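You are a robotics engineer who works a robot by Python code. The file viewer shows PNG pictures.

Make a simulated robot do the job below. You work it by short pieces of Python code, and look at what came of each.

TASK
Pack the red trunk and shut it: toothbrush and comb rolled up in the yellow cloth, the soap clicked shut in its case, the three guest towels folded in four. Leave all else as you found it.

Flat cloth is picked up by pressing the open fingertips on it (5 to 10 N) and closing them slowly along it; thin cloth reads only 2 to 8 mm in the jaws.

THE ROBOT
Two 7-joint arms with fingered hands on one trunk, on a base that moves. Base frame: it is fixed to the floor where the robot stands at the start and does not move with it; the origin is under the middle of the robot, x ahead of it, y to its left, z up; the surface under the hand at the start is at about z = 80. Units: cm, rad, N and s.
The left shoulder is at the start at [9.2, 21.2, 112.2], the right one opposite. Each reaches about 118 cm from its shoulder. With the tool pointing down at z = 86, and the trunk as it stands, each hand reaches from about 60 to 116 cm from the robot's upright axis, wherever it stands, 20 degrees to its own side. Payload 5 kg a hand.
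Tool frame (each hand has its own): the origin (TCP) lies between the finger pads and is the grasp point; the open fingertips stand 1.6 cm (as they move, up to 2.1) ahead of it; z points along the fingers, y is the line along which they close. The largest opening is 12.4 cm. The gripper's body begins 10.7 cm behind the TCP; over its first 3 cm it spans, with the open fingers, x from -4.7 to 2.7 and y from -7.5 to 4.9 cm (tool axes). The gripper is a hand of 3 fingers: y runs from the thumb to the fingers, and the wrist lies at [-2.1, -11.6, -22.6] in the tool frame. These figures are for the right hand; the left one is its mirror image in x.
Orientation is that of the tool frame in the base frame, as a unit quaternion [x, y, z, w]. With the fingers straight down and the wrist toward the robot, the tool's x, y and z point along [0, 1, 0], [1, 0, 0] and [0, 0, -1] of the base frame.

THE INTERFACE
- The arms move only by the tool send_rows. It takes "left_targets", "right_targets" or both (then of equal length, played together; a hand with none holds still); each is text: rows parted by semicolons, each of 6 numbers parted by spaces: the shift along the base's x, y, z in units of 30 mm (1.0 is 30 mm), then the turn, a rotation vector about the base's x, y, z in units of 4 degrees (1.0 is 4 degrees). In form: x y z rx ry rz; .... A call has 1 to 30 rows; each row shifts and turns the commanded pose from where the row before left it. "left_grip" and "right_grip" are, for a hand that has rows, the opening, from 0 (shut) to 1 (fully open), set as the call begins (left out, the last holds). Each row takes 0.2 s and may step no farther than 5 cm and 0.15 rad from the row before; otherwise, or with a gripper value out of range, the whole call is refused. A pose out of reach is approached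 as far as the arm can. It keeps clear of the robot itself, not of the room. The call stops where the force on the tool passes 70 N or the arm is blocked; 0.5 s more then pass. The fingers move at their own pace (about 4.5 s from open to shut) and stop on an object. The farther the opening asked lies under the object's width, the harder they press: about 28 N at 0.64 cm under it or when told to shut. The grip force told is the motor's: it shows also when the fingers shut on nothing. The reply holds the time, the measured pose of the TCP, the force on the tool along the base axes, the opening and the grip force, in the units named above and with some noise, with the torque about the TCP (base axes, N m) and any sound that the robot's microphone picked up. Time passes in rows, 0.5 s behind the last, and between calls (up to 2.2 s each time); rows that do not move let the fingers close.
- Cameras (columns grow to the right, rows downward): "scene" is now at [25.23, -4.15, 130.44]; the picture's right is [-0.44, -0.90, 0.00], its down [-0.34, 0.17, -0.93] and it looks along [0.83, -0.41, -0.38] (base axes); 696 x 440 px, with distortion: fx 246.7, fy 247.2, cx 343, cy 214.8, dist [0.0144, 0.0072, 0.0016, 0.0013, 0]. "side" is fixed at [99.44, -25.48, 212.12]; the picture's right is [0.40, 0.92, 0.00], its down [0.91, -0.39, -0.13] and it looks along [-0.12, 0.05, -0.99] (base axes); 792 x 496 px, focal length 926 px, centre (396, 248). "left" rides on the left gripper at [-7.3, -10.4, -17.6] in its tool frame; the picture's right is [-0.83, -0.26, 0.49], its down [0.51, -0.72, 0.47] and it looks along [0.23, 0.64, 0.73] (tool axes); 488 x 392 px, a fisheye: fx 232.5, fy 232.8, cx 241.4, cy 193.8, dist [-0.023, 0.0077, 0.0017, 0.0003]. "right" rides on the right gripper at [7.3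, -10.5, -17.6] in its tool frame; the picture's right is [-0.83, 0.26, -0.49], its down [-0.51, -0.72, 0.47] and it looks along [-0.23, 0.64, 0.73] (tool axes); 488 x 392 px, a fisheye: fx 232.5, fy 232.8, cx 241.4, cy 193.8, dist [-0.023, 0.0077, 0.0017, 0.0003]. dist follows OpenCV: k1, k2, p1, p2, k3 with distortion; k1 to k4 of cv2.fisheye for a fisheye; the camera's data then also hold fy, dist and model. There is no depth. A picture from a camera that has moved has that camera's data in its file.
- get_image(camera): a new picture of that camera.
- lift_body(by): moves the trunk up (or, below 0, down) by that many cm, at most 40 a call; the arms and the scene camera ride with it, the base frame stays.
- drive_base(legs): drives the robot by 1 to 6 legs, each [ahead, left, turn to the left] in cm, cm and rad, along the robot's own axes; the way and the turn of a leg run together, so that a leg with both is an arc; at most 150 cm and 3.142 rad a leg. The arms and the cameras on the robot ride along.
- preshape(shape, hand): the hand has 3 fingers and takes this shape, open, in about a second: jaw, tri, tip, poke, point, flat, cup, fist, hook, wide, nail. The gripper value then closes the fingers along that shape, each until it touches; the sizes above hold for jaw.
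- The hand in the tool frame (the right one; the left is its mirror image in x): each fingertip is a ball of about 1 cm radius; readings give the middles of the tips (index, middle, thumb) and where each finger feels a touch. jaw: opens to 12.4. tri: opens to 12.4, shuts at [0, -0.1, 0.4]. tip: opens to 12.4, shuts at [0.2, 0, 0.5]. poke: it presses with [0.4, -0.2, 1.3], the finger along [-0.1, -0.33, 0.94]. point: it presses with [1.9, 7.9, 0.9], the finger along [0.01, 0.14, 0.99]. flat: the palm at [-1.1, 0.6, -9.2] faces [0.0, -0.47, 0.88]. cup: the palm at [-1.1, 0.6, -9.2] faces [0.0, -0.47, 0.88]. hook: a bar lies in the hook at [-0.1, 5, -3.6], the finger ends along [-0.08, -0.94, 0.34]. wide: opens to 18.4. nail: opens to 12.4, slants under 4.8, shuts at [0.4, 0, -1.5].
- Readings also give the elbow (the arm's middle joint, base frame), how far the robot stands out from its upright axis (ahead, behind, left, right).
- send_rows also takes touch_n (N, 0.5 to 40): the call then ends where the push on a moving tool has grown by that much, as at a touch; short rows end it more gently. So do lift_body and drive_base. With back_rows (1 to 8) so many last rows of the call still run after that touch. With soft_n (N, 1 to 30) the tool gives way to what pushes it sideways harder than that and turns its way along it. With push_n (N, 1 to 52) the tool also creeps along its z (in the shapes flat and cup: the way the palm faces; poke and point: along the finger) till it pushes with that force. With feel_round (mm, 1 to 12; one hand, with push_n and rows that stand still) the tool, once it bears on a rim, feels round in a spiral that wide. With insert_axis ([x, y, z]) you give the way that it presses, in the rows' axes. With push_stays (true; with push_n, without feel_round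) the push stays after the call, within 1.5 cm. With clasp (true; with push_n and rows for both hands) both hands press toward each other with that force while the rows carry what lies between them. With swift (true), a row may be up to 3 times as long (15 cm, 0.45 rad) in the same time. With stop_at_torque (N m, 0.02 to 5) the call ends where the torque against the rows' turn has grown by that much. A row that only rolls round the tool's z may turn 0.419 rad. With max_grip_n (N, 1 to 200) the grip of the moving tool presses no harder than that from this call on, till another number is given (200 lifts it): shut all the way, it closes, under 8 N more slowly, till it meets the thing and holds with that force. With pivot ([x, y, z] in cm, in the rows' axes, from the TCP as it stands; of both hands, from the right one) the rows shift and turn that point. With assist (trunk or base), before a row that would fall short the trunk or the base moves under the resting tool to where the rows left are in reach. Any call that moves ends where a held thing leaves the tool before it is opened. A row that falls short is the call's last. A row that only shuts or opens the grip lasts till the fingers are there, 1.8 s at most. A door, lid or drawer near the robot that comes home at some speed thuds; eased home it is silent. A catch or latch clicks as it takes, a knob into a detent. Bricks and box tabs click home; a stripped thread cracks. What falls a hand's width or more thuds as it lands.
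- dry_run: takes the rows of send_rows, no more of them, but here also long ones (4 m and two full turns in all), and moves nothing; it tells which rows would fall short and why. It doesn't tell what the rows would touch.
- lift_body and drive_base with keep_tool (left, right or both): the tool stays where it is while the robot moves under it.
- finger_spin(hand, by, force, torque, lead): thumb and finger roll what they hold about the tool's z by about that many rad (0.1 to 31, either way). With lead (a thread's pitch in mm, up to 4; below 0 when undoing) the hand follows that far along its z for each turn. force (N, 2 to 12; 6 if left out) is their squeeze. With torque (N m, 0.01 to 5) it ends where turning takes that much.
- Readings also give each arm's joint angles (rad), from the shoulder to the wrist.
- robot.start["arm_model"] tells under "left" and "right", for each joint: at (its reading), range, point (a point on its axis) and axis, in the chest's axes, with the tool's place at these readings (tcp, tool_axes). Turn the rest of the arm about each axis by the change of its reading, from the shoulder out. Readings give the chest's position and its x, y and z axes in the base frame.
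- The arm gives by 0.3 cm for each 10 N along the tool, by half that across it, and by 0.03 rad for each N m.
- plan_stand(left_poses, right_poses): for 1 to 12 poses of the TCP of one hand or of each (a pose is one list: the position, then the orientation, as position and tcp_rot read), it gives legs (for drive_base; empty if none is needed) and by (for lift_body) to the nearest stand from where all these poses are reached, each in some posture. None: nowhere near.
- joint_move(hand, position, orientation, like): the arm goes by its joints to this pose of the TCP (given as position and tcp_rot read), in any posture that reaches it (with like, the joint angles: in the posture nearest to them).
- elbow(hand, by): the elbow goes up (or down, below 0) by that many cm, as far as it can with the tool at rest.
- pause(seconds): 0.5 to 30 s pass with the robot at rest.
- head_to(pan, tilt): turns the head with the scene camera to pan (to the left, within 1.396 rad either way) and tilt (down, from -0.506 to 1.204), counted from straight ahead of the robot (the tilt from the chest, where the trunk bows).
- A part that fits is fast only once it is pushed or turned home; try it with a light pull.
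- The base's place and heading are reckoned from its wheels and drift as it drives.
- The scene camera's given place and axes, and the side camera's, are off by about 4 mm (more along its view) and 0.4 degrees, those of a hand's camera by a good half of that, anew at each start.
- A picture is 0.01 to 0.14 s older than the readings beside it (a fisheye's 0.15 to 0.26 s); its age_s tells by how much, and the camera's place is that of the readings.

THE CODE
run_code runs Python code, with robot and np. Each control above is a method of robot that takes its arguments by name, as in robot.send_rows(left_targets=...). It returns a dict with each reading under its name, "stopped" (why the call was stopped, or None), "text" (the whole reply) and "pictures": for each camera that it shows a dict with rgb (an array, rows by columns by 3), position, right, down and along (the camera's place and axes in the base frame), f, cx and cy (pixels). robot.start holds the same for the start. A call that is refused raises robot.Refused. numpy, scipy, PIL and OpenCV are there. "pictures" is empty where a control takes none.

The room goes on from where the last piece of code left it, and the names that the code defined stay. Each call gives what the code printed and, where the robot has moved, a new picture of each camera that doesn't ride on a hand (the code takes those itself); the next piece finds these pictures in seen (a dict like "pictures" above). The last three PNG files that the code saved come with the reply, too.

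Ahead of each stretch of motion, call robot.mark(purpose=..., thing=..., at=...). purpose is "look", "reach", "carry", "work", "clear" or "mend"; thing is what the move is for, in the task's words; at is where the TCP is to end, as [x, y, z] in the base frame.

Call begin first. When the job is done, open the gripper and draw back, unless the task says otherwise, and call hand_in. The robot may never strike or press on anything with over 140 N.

Request:
begin()

```text
The code runs in /workdir/runs/start0.
time: 0.0
left_position: [85.7, 0.21, 128.53]
left_tcp_rot: [0.708, 0.707, 0.001, -0.001]
left_wrist_force: [0.0, 0.0, 0.0]
left_moment: [0.0, 0.0, 0.0]
left_gripper_width: 12.35
left_gripper_force: 0.0
left_shape: jaw
left_fingertips: [[-0.89, 7.13, 0.36], [1.58, 7.1, 0.48], [-0.03, -7.18, 0.19]]
left_joint angles: [2.438, 0.309, -1.103, 1.286, 1.119, -1.78, 0.841]
left_elbow: [53.69, 32.7, 126.1]
right_position: [49.6, -45.32, 125.74]
right_tcp_rot: [0.704, 0.71, 0.0, -0.001]
right_wrist_force: [0.0, 0.0, 0.0]
right_moment: [0.0, 0.0, 0.0]
right_gripper_width: 12.38
right_gripper_force: 0.1
right_shape: jaw
right_fingertips: [[0.91, 7.14, 0.45], [-1.56, 7.15, 0.52], [-0.03, -7.18, 0.16]]
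right_joint angles: [1.152, 1.868, 0.162, 2.072, -1.274, 1.484, -2.623]
right_elbow: [4.61, -66.71, 126.48]
trunk travel left (down, up): [-31.3, 25.1]
robot x, y, heading: [0.16, 0.26, -0.002]
stands out: [95.0, 29.0, 42.0, 76.0]
chest position: [7.54, 0.01, 113.37]
chest axes: [[0.8254, 0.0, -0.5645], [0.0, 1.0, 0.0], [0.5645, 0.0, 0.8254]]
head pan, tilt: [-0.457, 0.387]
at 0 s; pictures: scene, side
```

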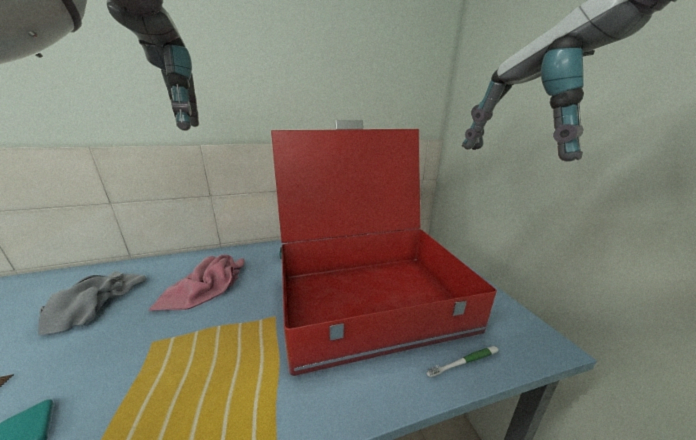

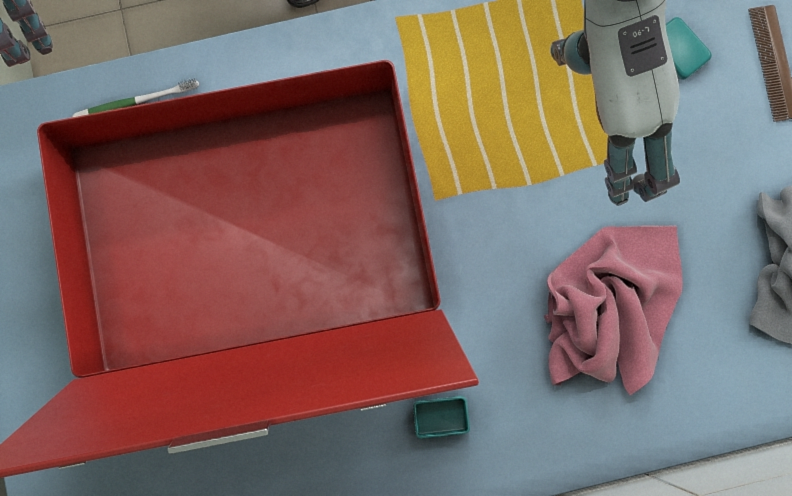

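```python
import numpy as np, cv2, json
from PIL import Image
np.set_printoptions(precision=3, suppress=True, linewidth=160)
print(robot.start.keys())
for k,v in robot.start.items():
    if k not in ('pictures','text'): print(k, v)
for k,p in robot.start['pictures'].items():
    print(k, {a:b for a,b in p.items() if a!='rgb'})
print([m for m in dir(robot) if not m.startswith('_')])
def save(p,name,s=2,box=None):
    im=p['rgb'] if isinstance(p,dict) else p
    if box: im=im[box[1]:box[3],box[0]:box[2]]
    im=cv2.resize(np.asarray(im),None,fx=s,fy=s,interpolation=cv2.INTER_CUBIC)
    Image.fromarray(im).save(name)
r=robot.get_image(camera='left'); print(r.keys()); L=r['pictures']['left']; save(L,'l.png')
r=robot.get_image(camera='right'); R=r['pictures']['right']; save(R,'r.png')
print({a:b for a,b in L.items() if a!='rgb'})
save(robot.start['pictures']['scene'],'s.png')
```

```text
dict_keys(['stopped', 'text', 'time', 'left_position', 'left_tcp_rot', 'left_wrist_force', 'left_moment', 'left_gripper_width', 'left_gripper_force', 'left_shape', 'left_fingertips', 'left_joint angles', 'left_elbow', 'right_position', 'right_tcp_rot', 'right_wrist_force', 'right_moment', 'right_gripper_width', 'right_gripper_force', 'right_shape', 'right_fingertips', 'right_joint angles', 'right_elbow', 'trunk travel left (down, up)', 'robot x, y, heading', 'stands out', 'chest position', 'chest axes', 'head pan, tilt', 'pictures', 'arm_model'])
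stopped None
time 0.0
left_position [85.7, 0.21, 128.53]
left_tcp_rot [0.708, 0.707, 0.001, -0.001]
left_wrist_force [0.0, 0.0, 0.0]
left_moment [0.0, 0.0, 0.0]
left_gripper_width 12.35
left_gripper_force 0.0
left_shape jaw
left_fingertips [[-0.89, 7.13, 0.36], [1.58, 7.1, 0.48], [-0.03, -7.18, 0.19]]
left_joint angles [2.438, 0.309, -1.103, 1.286, 1.119, -1.78, 0.841]
left_elbow [53.69, 32.7, 126.1]
right_position [49.6, -45.32, 125.74]
right_tcp_rot [0.704, 0.71, 0.0, -0.001]
right_wrist_force [0.0, 0.0, 0.0]
right_moment [0.0, 0.0, 0.0]
right_gripper_width 12.38
right_gripper_force 0.1
right_shape jaw
right_fingertips [[0.91, 7.14, 0.45], [-1.56, 7.15, 0.52], [-0.03, -7.18, 0.16]]
right_joint angles [1.152, 1.868, 0.162, 2.072, -1.274, 1.484, -2.623]
right_elbow [4.61, -66.71, 126.48]
trunk travel left (down, up) [-31.3, 25.1]
robot x, y, heading [0.16, 0.26, -0.002]
stands out [95.0, 29.0, 42.0, 76.0]
chest position [7.54, 0.01, 113.37]
chest axes [[0.8254, 0.0, -0.5645], [0.0, 1.0, 0.0], [0.5645, 0.0, 0.8254]]
head pan, tilt [-0.457, 0.387]
arm_model {'left': {'at': [2.43875, 0.30927, -1.10305, 1.28561, 1.11963, -1.78024, 0.84142], 'range': [[-1.15192, 2.96706], [-0.40143, 2.56563], [-2.56563, 2.56563], [0.03491, 2.51327], [-2.86234, 2.86234], [-2.00713, 2.00713], [-3.00197, 3.00197]], 'point': [[2.0, 12.79, 0.0], [2.0, 21.17, 0.0], [10.83, 25.54, 10.43], [30.85, 32.68, 36.56], [33.3, 24.26, 48.22], [33.65, 2.33, 68.72], [38.86, 2.33, 66.96]], 'axis': [[0.0, -1.0, 0.0], [-0.7631, 0.0, 0.6463], [-0.6157, -0.3043, -0.7269], [0.7698, -0.4294, -0.4723], [-0.0115, 0.7304, -0.6829], [-0.2387, -0.6653, -0.7074], [-0.9474, -0.0004, 0.32]], 'slides': [False, False, False, False, False, False, False], 'tcp': [55.93, 0.21, 56.63], 'tool_axes': [[0.0001, 1.0, 0.0016], [0.8257,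 -0.001, 0.564], [0.564, 0.0012, -0.8257]]}, 'right': {'at': [1.15192, 1.86803, 0.16319, 2.07118, -1.27426, 1.48283, -2.62271], 'range': [[-1.15192, 2.96706], [-0.40143, 2.56563], [-2.56563, 2.56563], [0.03491, 2.51327], [-2.86234, 2.86234], [-2.00713, 2.00713], [-3.00197, 3.00197]], 'point': [[2.0, -12.8, 0.0], [2.0, -21.17, 0.0], [-1.84, -34.9, 1.71], [-9.87, -66.75, 9.16], [-5.23, -62.61, 22.35], [5.46, -47.58, 46.05], [10.67, -47.54, 44.29]], 'axis': [[0.0, -1.0, 0.0], [-0.4067, 0.0, -0.9135], [-0.2675, -0.9562, 0.1191], [-0.928, 0.2889, 0.2353], [0.3559, 0.5004, 0.7892], [-0.1658, 0.865, -0.4737], [0.9474, 0.0063, -0.32]], 'slides': [False, False, False, False, False, False, False], 'tcp': [27.72, -45.32, 33.95], 'tool_axes': [[-0.0082, 1.0, -0.0045], [0.8257, 0.0093, 0.5641], [0.5641, 0.0009, -0.8257]]}}
scene {'position': array([ 25.23,  -4.15, 130.44]), 'right': array([-0.442, -0.897,  0.   ]), 'down': array([-0.339,  0.167, -0.926]), 'along': array([ 0.83 , -0.409, -0.378]), 'f': 246.7, 'cx': 343.0, 'cy': 214.8, 'fy': 247.2, 'dist': array([0.014, 0.007, 0.002, 0.001, 0.   ]), 'model': 'radial', 'age_s': 0.029}
right {'position': array([ 39.15, -38.08, 143.3 ]), 'right': array([ 0.27 , -0.828,  0.491]), 'down': array([-0.717, -0.513, -0.471]), 'along': array([ 0.642, -0.225, -0.733]), 'f': 232.5, 'cx': 241.4, 'cy': 193.8, 'fy': 232.8, 'dist': array([-0.023,  0.008,  0.002,  0.   ]), 'model': 'fisheye', 'age_s': 0.206}
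left {'position': array([ 75.28,  -7.05, 146.11]), 'right': array([-0.263, -0.83 , -0.493]), 'down': array([-0.721,  0.508, -0.471]), 'along': array([ 0.641,  0.232, -0.732]), 'f': 232.5, 'cx': 241.4, 'cy': 193.8, 'fy': 232.8, 'dist': array([-0.023,  0.008,  0.002,  0.   ]), 'model': 'fisheye', 'age_s': 0.204}
side {'position': array([ 99.44, -25.48, 212.12]), 'right': array([0.397, 0.918, 0.   ]), 'down': array([ 0.91 , -0.394, -0.129]), 'along': array([-0.118,  0.051, -0.992]), 'f': 925.5, 'cx': 396.0, 'cy': 248.0, 'age_s': 0.037}
['Refused', 'start']
dict_keys(['stopped', 'text', 'taken', 'pictures'])
{'position': array([ 75.28,  -7.05, 146.11]), 'right': array([-0.263, -0.83 , -0.493]), 'down': array([-0.721,  0.508, -0.471]), 'along': array([ 0.641,  0.232, -0.732]), 'f': 232.5, 'cx': 241.4, 'cy': 193.8, 'fy': 232.8, 'dist': array([-0.023,  0.008,  0.002,  0.   ]), 'model': 'fisheye', 'age_s': 0.204}
at 0 s; pictures: l.png, r.png, s.png
```

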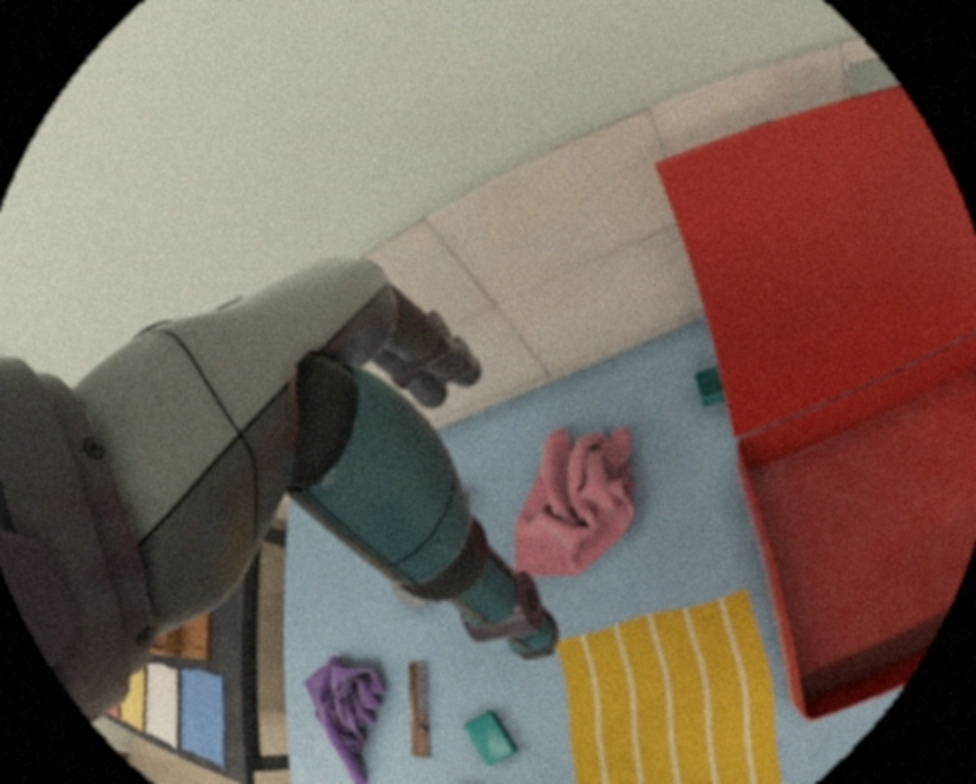

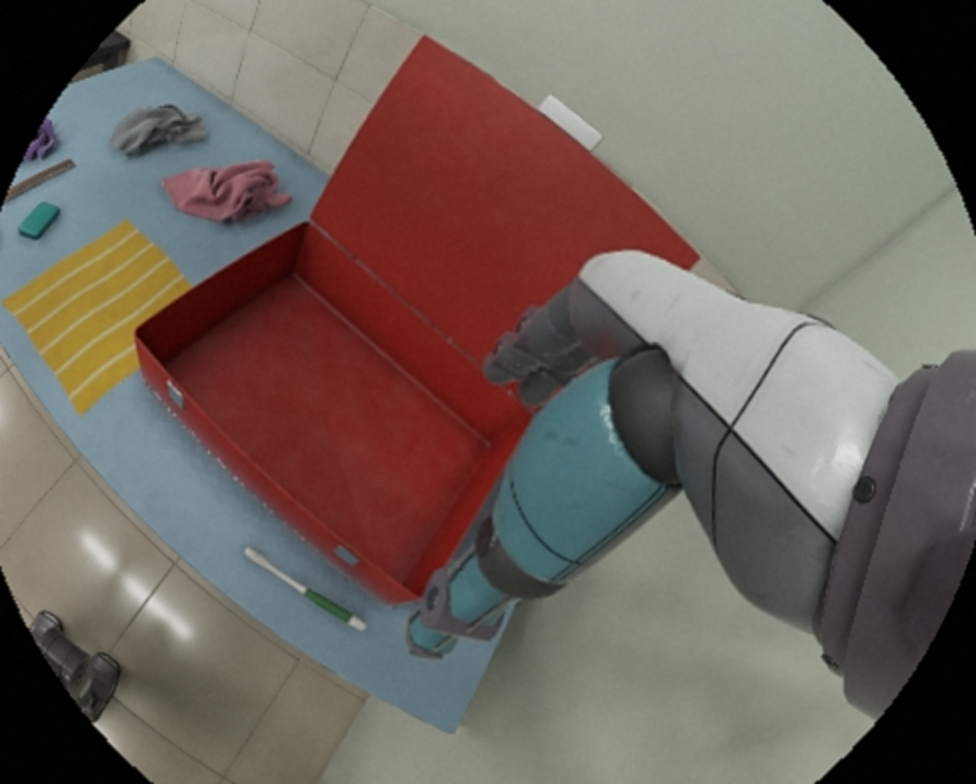

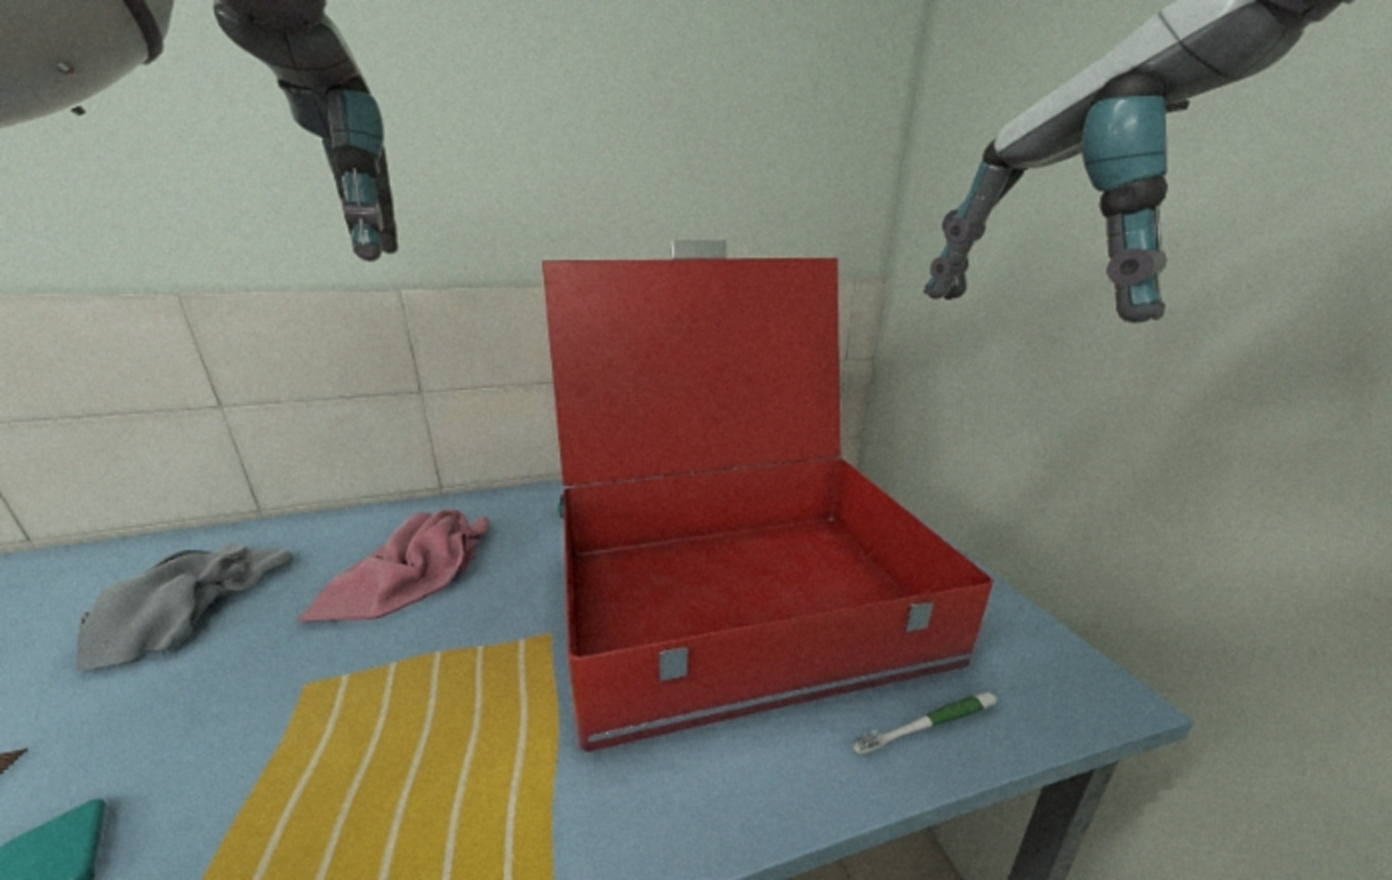

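```python
from scipy.spatial.transform import Rotation as Rot
def cam_axes(p): 
    M=np.array([p['right'],p['down'],p['along']],float)
    U,_,V=np.linalg.svd(M); return U@V
def Kof(p): return np.array([[p['f'],0,p['cx']],[0,p.get('fy',p['f']),p['cy']],[0,0,1.]])
def project(p,P):
    P=np.atleast_2d(np.asarray(P,float)); c=(P-p['position'])@cam_axes(p).T
    m=p.get('model')
    if m=='fisheye':
        r=np.hypot(c[:,0],c[:,1]); th=np.arctan2(r,c[:,2]); k=p['dist']
        thd=th*(1+k[0]*th**2+k[1]*th**4+k[2]*th**6+k[3]*th**8)
        x=c[:,0]/np.maximum(r,1e-9)*thd; y=c[:,1]/np.maximum(r,1e-9)*thd
    else:
        x=c[:,0]/c[:,2]; y=c[:,1]/c[:,2]
        if 'dist' in p:
            k1,k2,p1,p2,k3=p['dist']; r2=x*x+y*y; d=1+k1*r2+k2*r2**2+k3*r2**3
            x,y=x*d+2*p1*x*y+p2*(r2+2*x*x), y*d+p1*(r2+2*y*y)+2*p2*x*y
    return np.c_[p['cx']+p['f']*x,p['cy']+p.get('fy',p['f'])*y]
def ray(p,uv):
    uv=np.atleast_2d(np.asarray(uv,float)); m=p.get('model')
    x=(uv[:,0]-p['cx'])/p['f']; y=(uv[:,1]-p['cy'])/p.get('fy',p['f'])
    if m=='fisheye':
        thd=np.hypot(x,y); th=thd.copy(); k=p['dist']
        for i in range(20): th=thd/(1+k[0]*th**2+k[1]*th**4+k[2]*th**6+k[3]*th**8)
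        c=np.c_[np.sin(th)*x/np.maximum(thd,1e-9),np.sin(th)*y/np.maximum(thd,1e-9),np.cos(th)]
    else:
        if 'dist' in p:
            q=cv2.undistortPoints(uv.reshape(-1,1,2),Kof(p),np.array(p['dist'])).reshape(-1,2); x,y=q.T
        c=np.c_[x,y,np.ones(len(x))]
    d=c@cam_axes(p); return d/np.linalg.norm(d,axis=1)[:,None]
def onz(p,uv,z=80.):
    d=ray(p,uv); t=(z-p['position'][2])/d[:,2]; return p['position']+d*t[:,None]
def tri(*obs):
    A=np.zeros((3,3)); b=np.zeros(3)
    for p,uv in obs:
        d=ray(p,uv)[0]; M=np.eye(3)-np.outer(d,d); A+=M; b+=M@p['position']
    X=np.linalg.solve(A,b)
    err=[np.linalg.norm(np.cross(X-p['position'],ray(p,uv)[0])) for p,uv in obs]
    return X,np.round(err,2)
def pic(c): return robot.get_image(camera=c)['pictures'][c]
S0=robot.start['pictures']['scene']; D0=robot.start['pictures']['side']; L0=L; R0=R
robot.mark(purpose='look',thing='the towels, comb and soap on the left of the table',at=[85.7,0.2,128.5])
r=robot.head_to(pan=0.35,tilt=0.7)
print(r['text'])
S1=pic('scene'); save(S1,'s.png'); save(D0,'d.png')
```

```text
time: 1.5
left_position: [85.7, 0.21, 128.53]
left_tcp_rot: [0.708, 0.707, 0.001, -0.001]
left_wrist_force: [-0.1, 0.0, 0.0]
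left_moment: [-0.01, -0.01, -0.01]
left_gripper_width: 12.35
left_gripper_force: 0.1
left_shape: jaw
left_fingertips: [[-0.89, 7.13, 0.36], [1.58, 7.1, 0.48], [-0.03, -7.18, 0.19]]
left_joint angles: [2.438, 0.309, -1.103, 1.286, 1.119, -1.78, 0.841]
left_elbow: [53.69, 32.7, 126.1]
right_position: [49.6, -45.33, 125.74]
right_tcp_rot: [0.704, 0.71, 0.0, -0.001]
right_wrist_force: [0.0, -0.1, -0.1]
right_moment: [0.01, 0.0, 0.01]
right_gripper_width: 12.38
right_gripper_force: 0.0
right_shape: jaw
right_fingertips: [[0.91, 7.14, 0.45], [-1.56, 7.15, 0.52], [-0.03, -7.18, 0.16]]
right_joint angles: [1.152, 1.868, 0.162, 2.072, -1.274, 1.484, -2.623]
right_elbow: [4.61, -66.71, 126.48]
trunk travel left (down, up): [-31.3, 25.1]
robot x, y, heading: [0.16, 0.26, -0.002]
stands out: [95.0, 29.0, 42.0, 76.0]
chest position: [7.54, 0.01, 113.37]
chest axes: [[0.8255, 0.0, -0.5645], [0.0, 1.0, 0.0], [0.5645, 0.0, 0.8255]]
head pan, tilt: [0.349, 0.698]
at 2 s; pictures: scene, side, s.png, d.png
```

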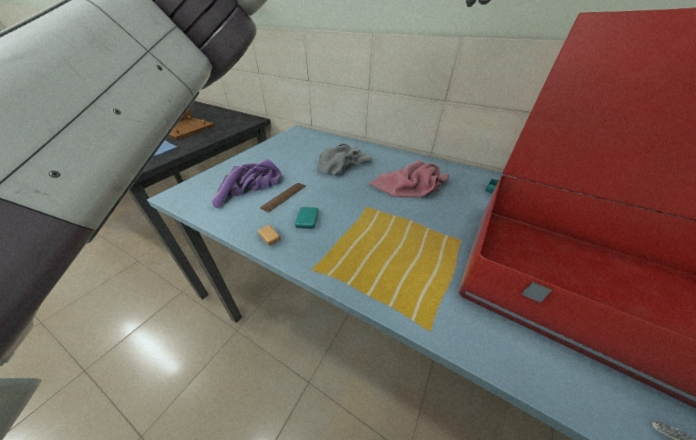

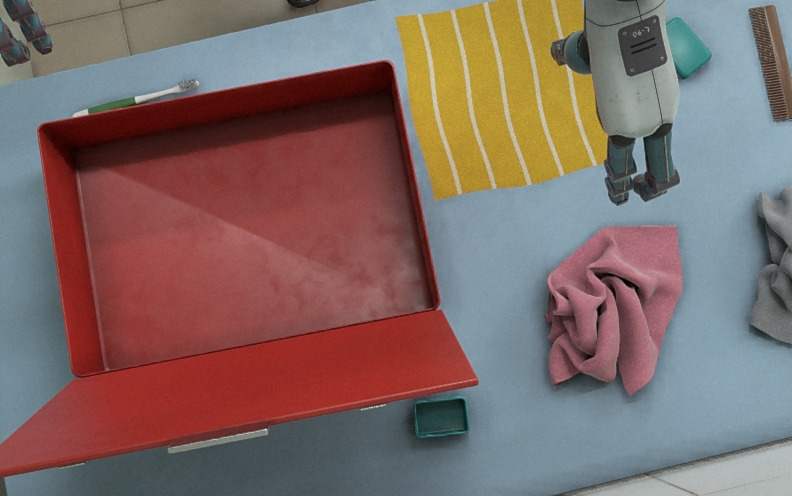

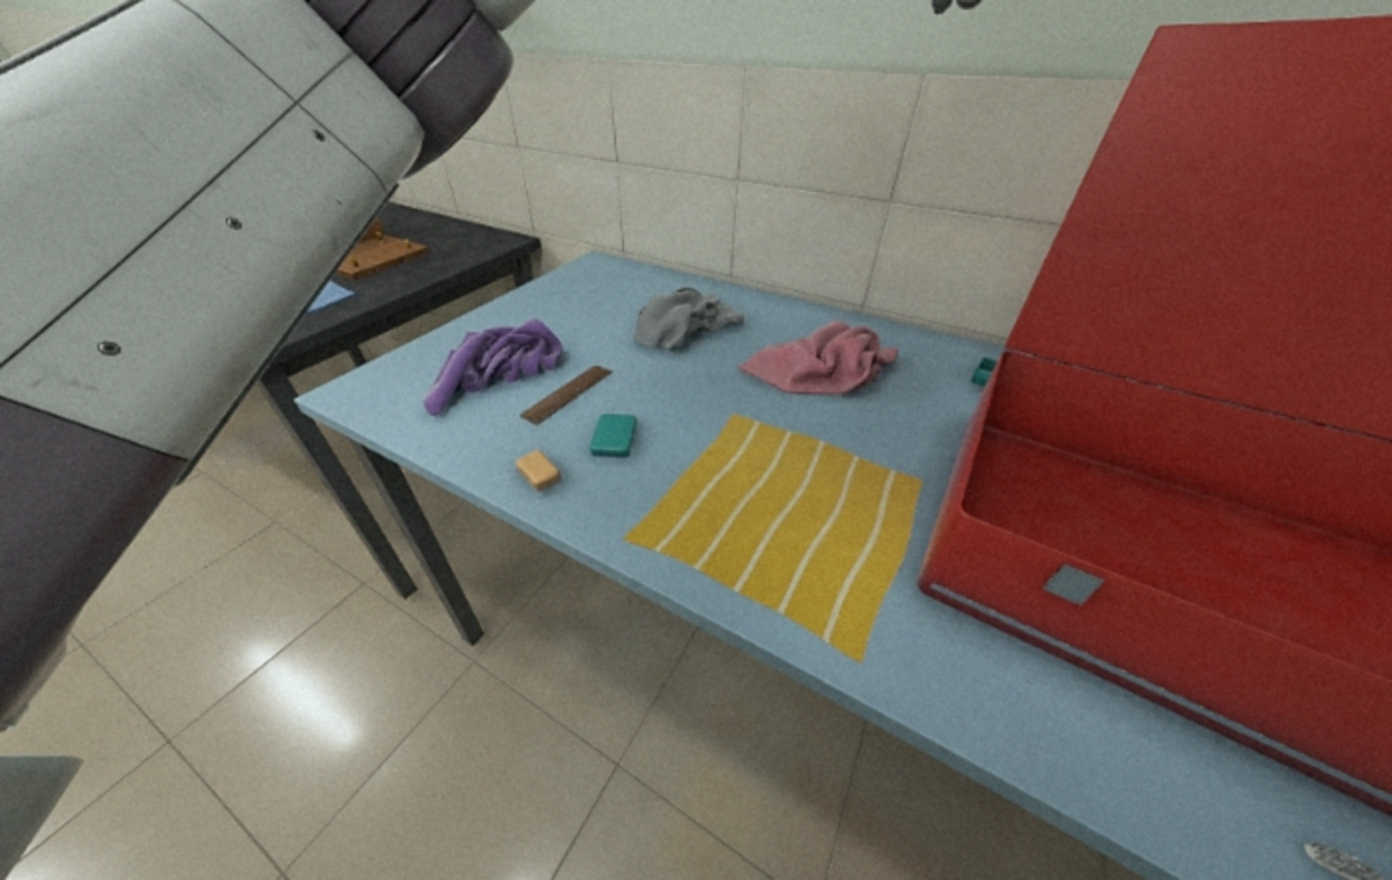

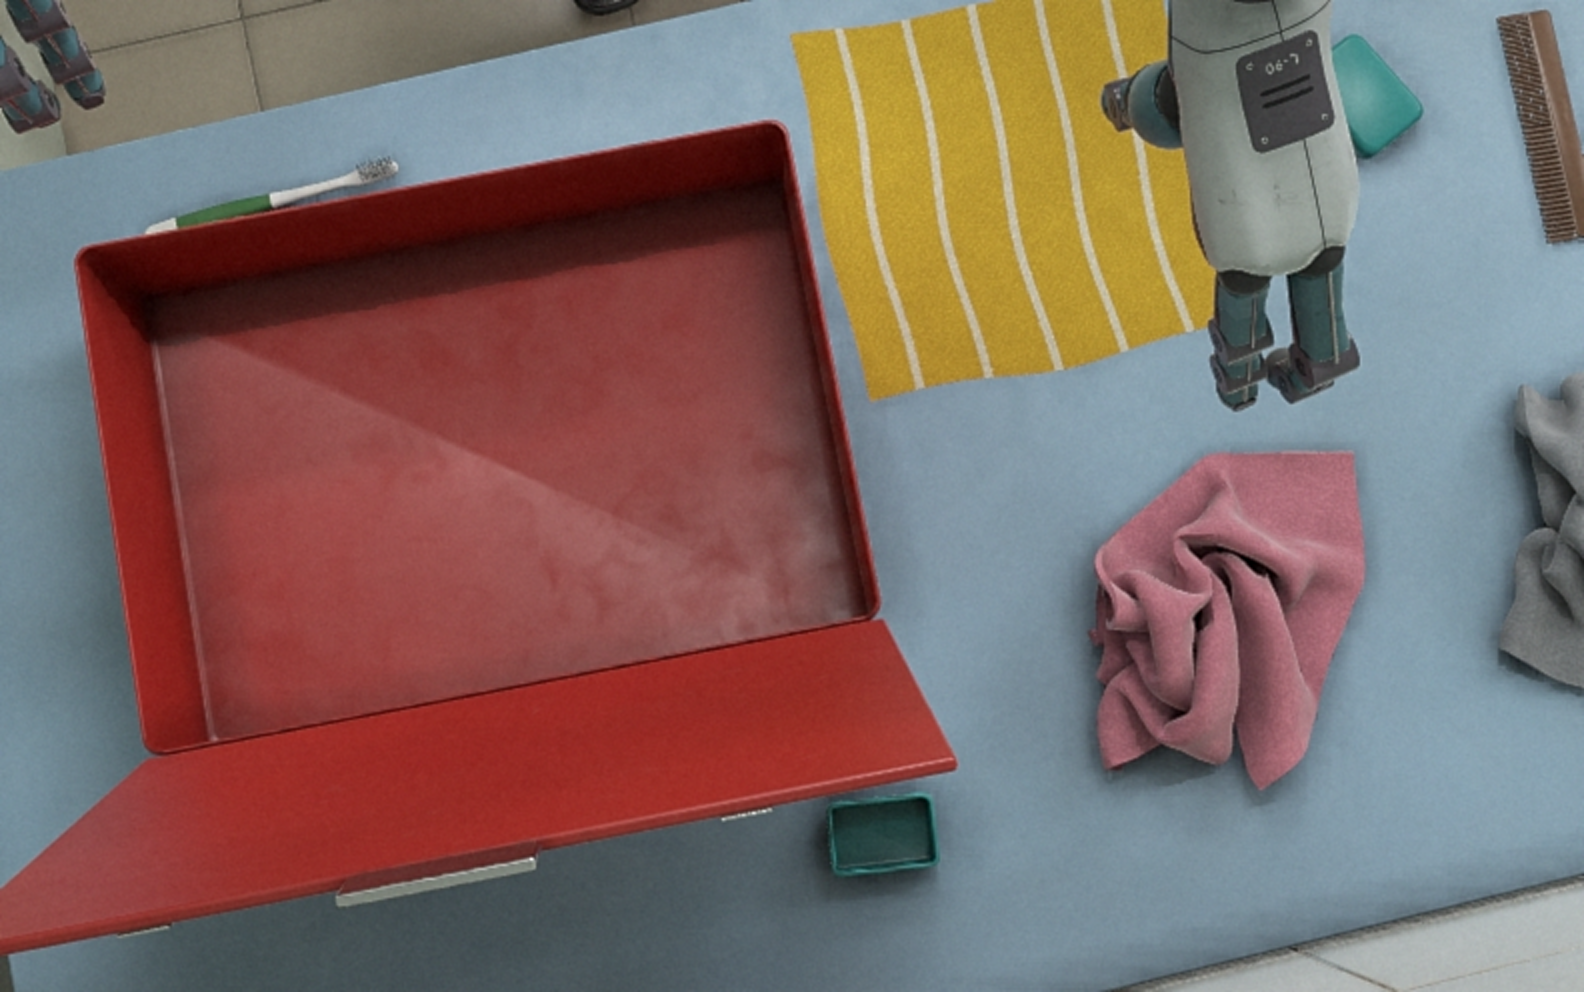

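```python
def ortho(p,xr,yr,z=80.,s=8,grid=10,name=None,marks=None):
    xs=np.arange(xr[1],xr[0],-1/s); ys=np.arange(yr[1],yr[0],-1/s)
    X,Y=np.meshgrid(xs,ys,indexing='ij'); P=np.c_[X.ravel(),Y.ravel(),np.full(X.size,z)]
    uv=project(p,P).astype(np.float32); front=((P-p['position'])@p['along'])>0.1
    uv[~front]=-10
    im=cv2.remap(np.ascontiguousarray(p['rgb']),uv[:,0].reshape(X.shape),uv[:,1].reshape(X.shape),cv2.INTER_CUBIC)
    if grid:
        ov=im.copy()
        for x in np.arange(np.ceil(xr[0]/grid)*grid,xr[1],grid):
            r_=int(round((xr[1]-x)*s)); cv2.line(ov,(0,r_),(im.shape[1],r_),(255,255,255),1)
        for y in np.arange(np.ceil(yr[0]/grid)*grid,yr[1],grid):
            c=int(round((yr[1]-y)*s)); cv2.line(ov,(c,0),(c,im.shape[0]),(255,255,255),1)
        im=cv2.addWeighted(ov,0.3,im,0.7,0)
        for x in np.arange(np.ceil(xr[0]/grid)*grid,xr[1],grid):
            cv2.putText(im,'%g'%x,(2,int((xr[1]-x)*s)-2),0,0.45,(255,255,0),1)
        for y in np.arange(np.ceil(yr[0]/grid)*grid,yr[1],grid):
            cv2.putText(im,'%g'%y,(int((yr[1]-y)*s)+2,12),0,0.45,(255,255,0),1)
    if marks is not None:
        for m in marks: cv2.circle(im,(int((yr[1]-m[1])*s),int((xr[1]-m[0])*s)),4,(255,0,255),1)
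    if name: Image.fromarray(im).save(name)
    return im
ortho(S1,(20,160),(-70,100),name='a.png');ortho(D0,(20,160),(-100,70),name='b.png');ortho(L0,(20,160),(-70,100),name='c.png')
# table height
for a,b in [((397,17),(861/2,659/2)),((436,200),(921/2,480/2)),((677,226),(740/2,367/2))]:
    print(tri((D0,a),(S1,b)))
print('table',onz(S1,[(148,200),(297,126)]),onz(S0,[(596,361)]))
```

```text
(array([51.883, -4.958, 79.95 ]), array([0.2, 0.2]))
(array([ 79.51 , -10.598,  79.695]), array([0.07, 0.07]))
(array([96.895, 19.396, 80.525]), array([0.25, 0.25]))
table [[ 63.759  83.711  80.   ]
 [137.816  69.849  80.   ]] [[ 36.39  -71.091  80.   ]]
at 2 s; pictures: a.png, b.png, c.png
```

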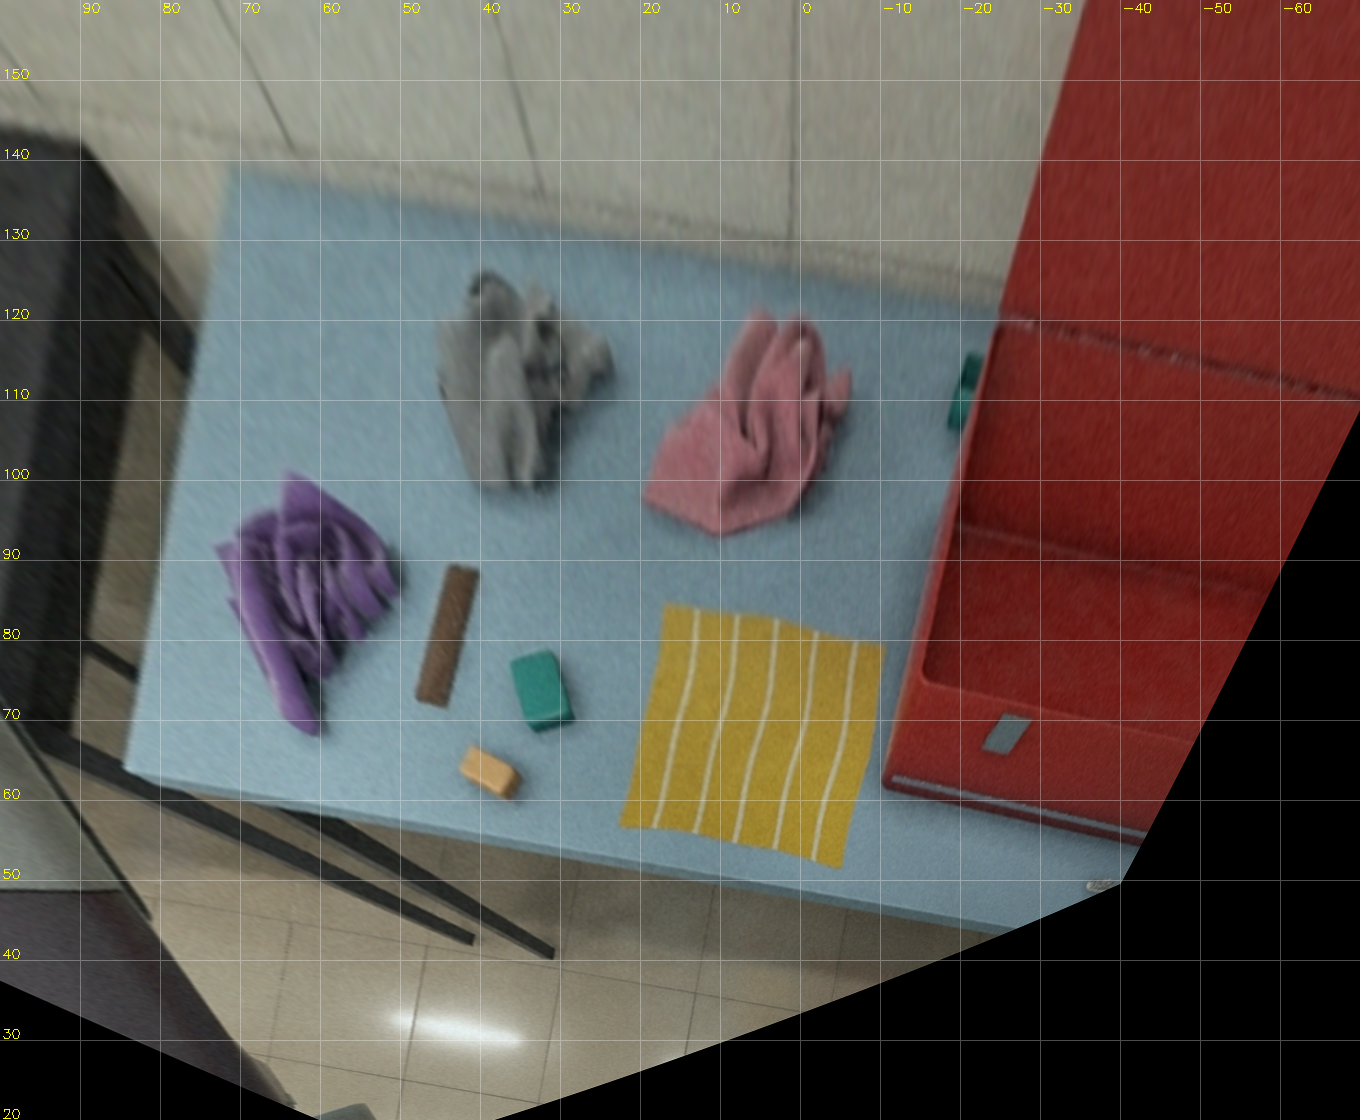

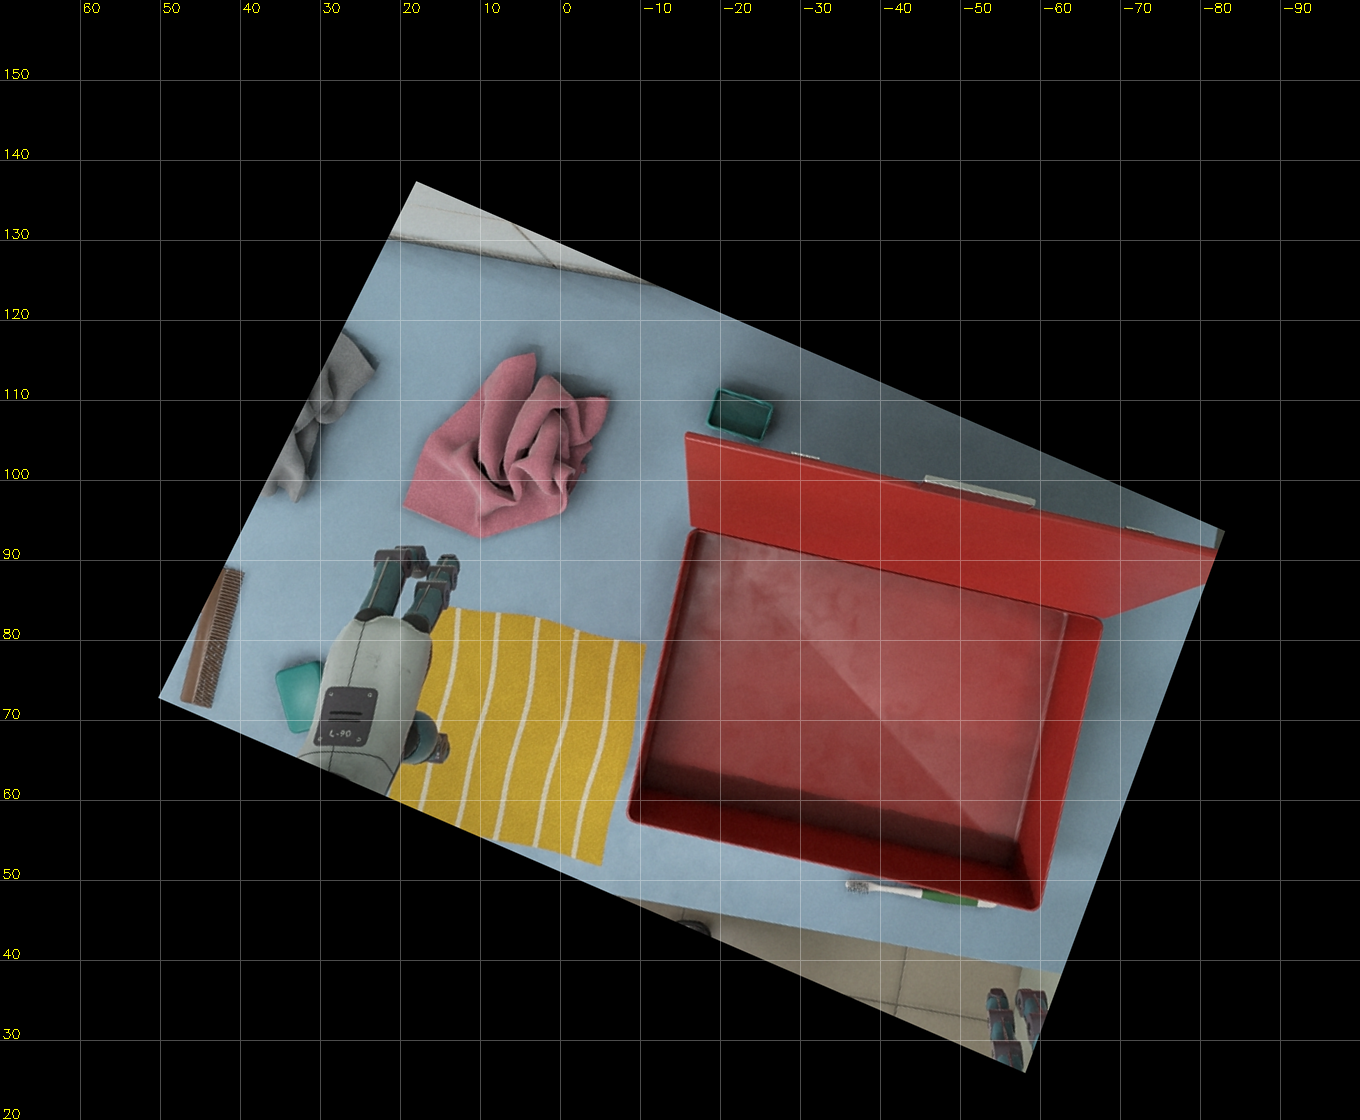

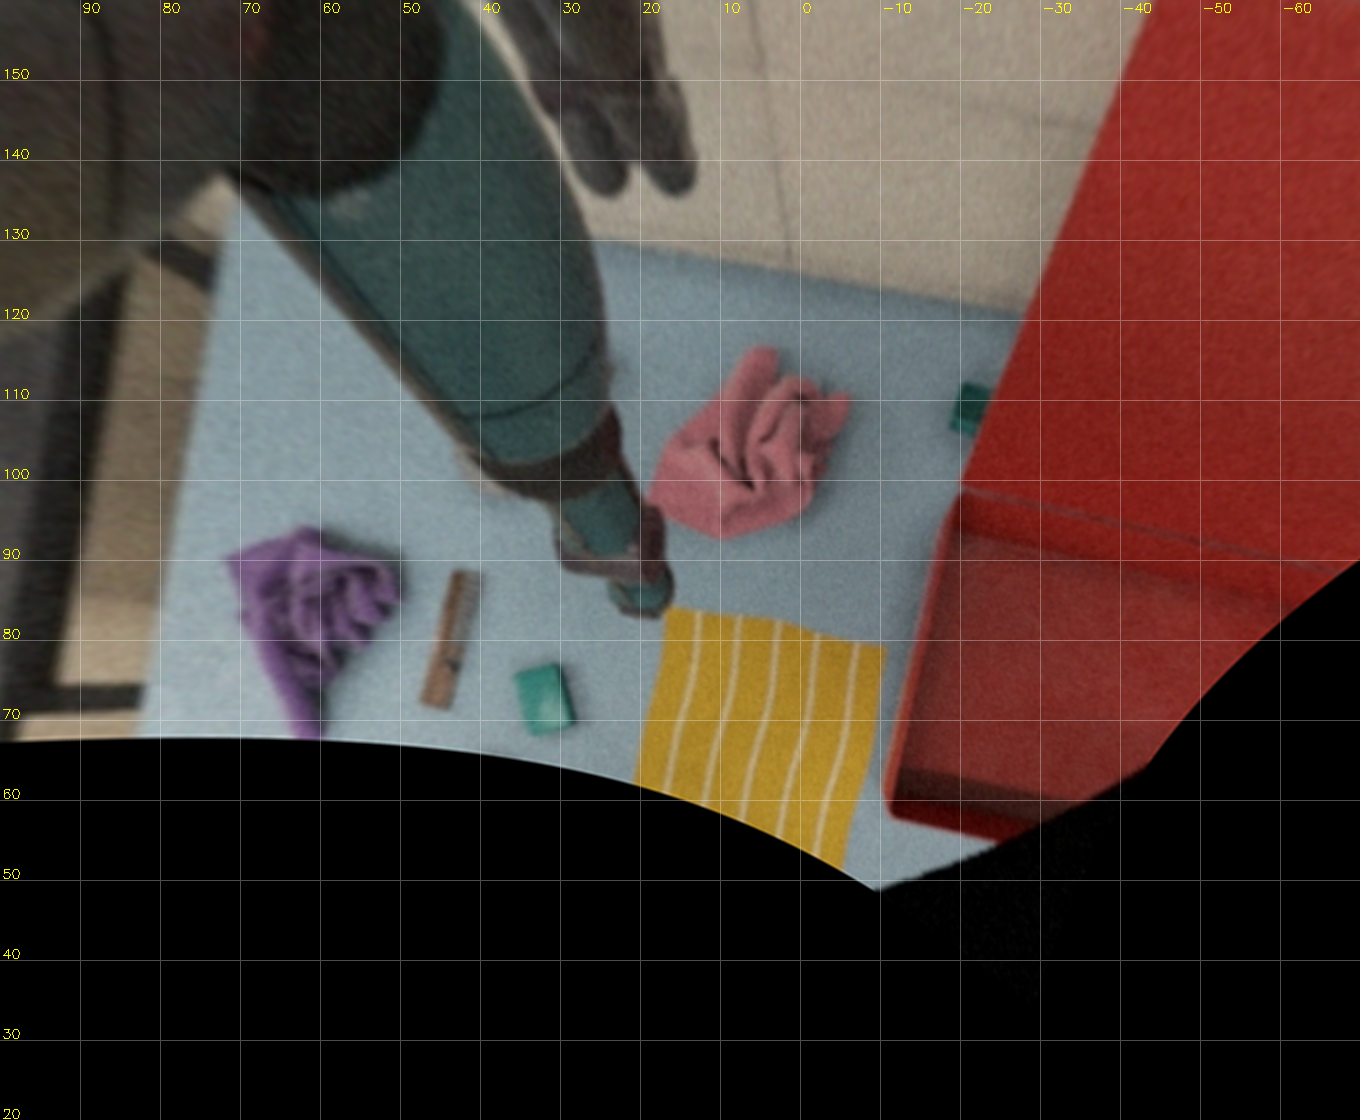

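```python
ortho(D0,(40,64),(-62,-28),z=80.7,s=30,grid=2,name='a.png')
ortho(S0,(40,64),(-62,-28),z=80.7,s=30,grid=2,name='b.png')
a=ortho(D0,(56,92),(24,52),z=80.4,s=22,grid=2); b=ortho(S1,(56,92),(24,52),z=80.4,s=22,grid=2); Image.fromarray(np.hstack([a,b])).save('c.png')
# trunk corners
print('rim FL',tri((D0,(393,60)),(S0,(285,329))))
print('rim FR',tri((D0,(38,125)),(S0,(496,291))))
print('rim BL',tri((D0,(440,308)),(S0,(282,244))))
print('rim BR',tri((D0,(73,377)),(S0,(421,229))))
print('lid TL',tri((D0,(478,380)),(S0,(271.5,130.5))))
print('handle L',tri((D0,(268,429)),(S0,(336,120.5))),'R',tri((D0,(168,447)),(S0,(363,120.5))))
AM=robot.start['arm_model']
def fk(hand,q,chest=None):
    m=AM[hand]; R=np.eye(3); t=np.zeros(3); pts=[];axs=[]
    for i in range(7):
        a=np.array(m['axis'][i],float); a/=np.linalg.norm(a); p=np.array(m['point'][i])
        pts.append(R@p+t); axs.append(R@a)
        Ri=Rot.from_rotvec(a*(q[i]-m['at'][i])).as_matrix()
        t=R@(p-Ri@p)+t; R=R@Ri
    P=R@np.array(m['tcp'])+t; T=R@np.array(m['tool_axes']).T
    cp,cR=chest
    return cp+cR@P, cR@T, np.array(pts)@cR.T+cp, np.array(axs)@cR.T
def chest_of(r): return np.array(r['chest position']),np.array(r['chest axes']).T
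CH=chest_of(robot.start)
print(fk('left',robot.start['left_joint angles'],CH)); print(fk('right',robot.start['right_joint angles'],CH)[2])
```

```text
rim FL (array([61.798, -9.769, 92.735]), array([0.13, 0.13]))
rim FR (array([ 51.358, -56.275,  92.634]), array([0.07, 0.07]))
rim BL (array([ 94.66 , -17.164,  92.825]), array([0.06, 0.06]))
rim BR (array([ 84.059, -63.857,  92.695]), array([0.05, 0.05]))
lid TL (array([103.427, -19.069, 125.897]), array([0.1, 0.1]))
handle L (array([ 99.772, -38.231, 128.493]), array([0.19, 0.19])) R (array([ 97.745, -46.864, 128.446]), array([0.07, 0.07]))
(array([ 85.681,   0.195, 128.49 ]), array([[ 0.002,  1.   , -0.001],
       [ 1.   , -0.002,  0.002],
       [ 0.002, -0.001, -1.   ]]), array([[  9.191,  12.8  , 112.241],
       [  9.191,  21.18 , 112.241],
       [ 22.371,  25.546, 115.856],
       [ 53.655,  32.678, 126.099],
       [ 62.259,  24.251, 134.334],
       [ 74.117,   2.311, 151.047],
       [ 77.424,   2.311, 146.653]]), array([[ 0.   , -1.   ,  0.   ],
       [-0.264,  0.   ,  0.964],
       [-0.919, -0.304, -0.252],
       [ 0.368, -0.429, -0.825],
       [-0.395,  0.731, -0.557],
       [-0.597, -0.665, -0.449],
       [-0.601, -0.   ,  0.799]]))
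[[  9.191 -12.79  112.241]
 [  9.191 -21.16  112.241]
 [  6.986 -34.89  115.82 ]
 [  4.566 -66.742 126.498]
 [ 15.851 -62.596 134.75 ]
 [ 38.066 -47.555 148.244]
 [ 41.363 -47.517 143.842]]
at 2 s; pictures: a.png, b.png, c.png
```

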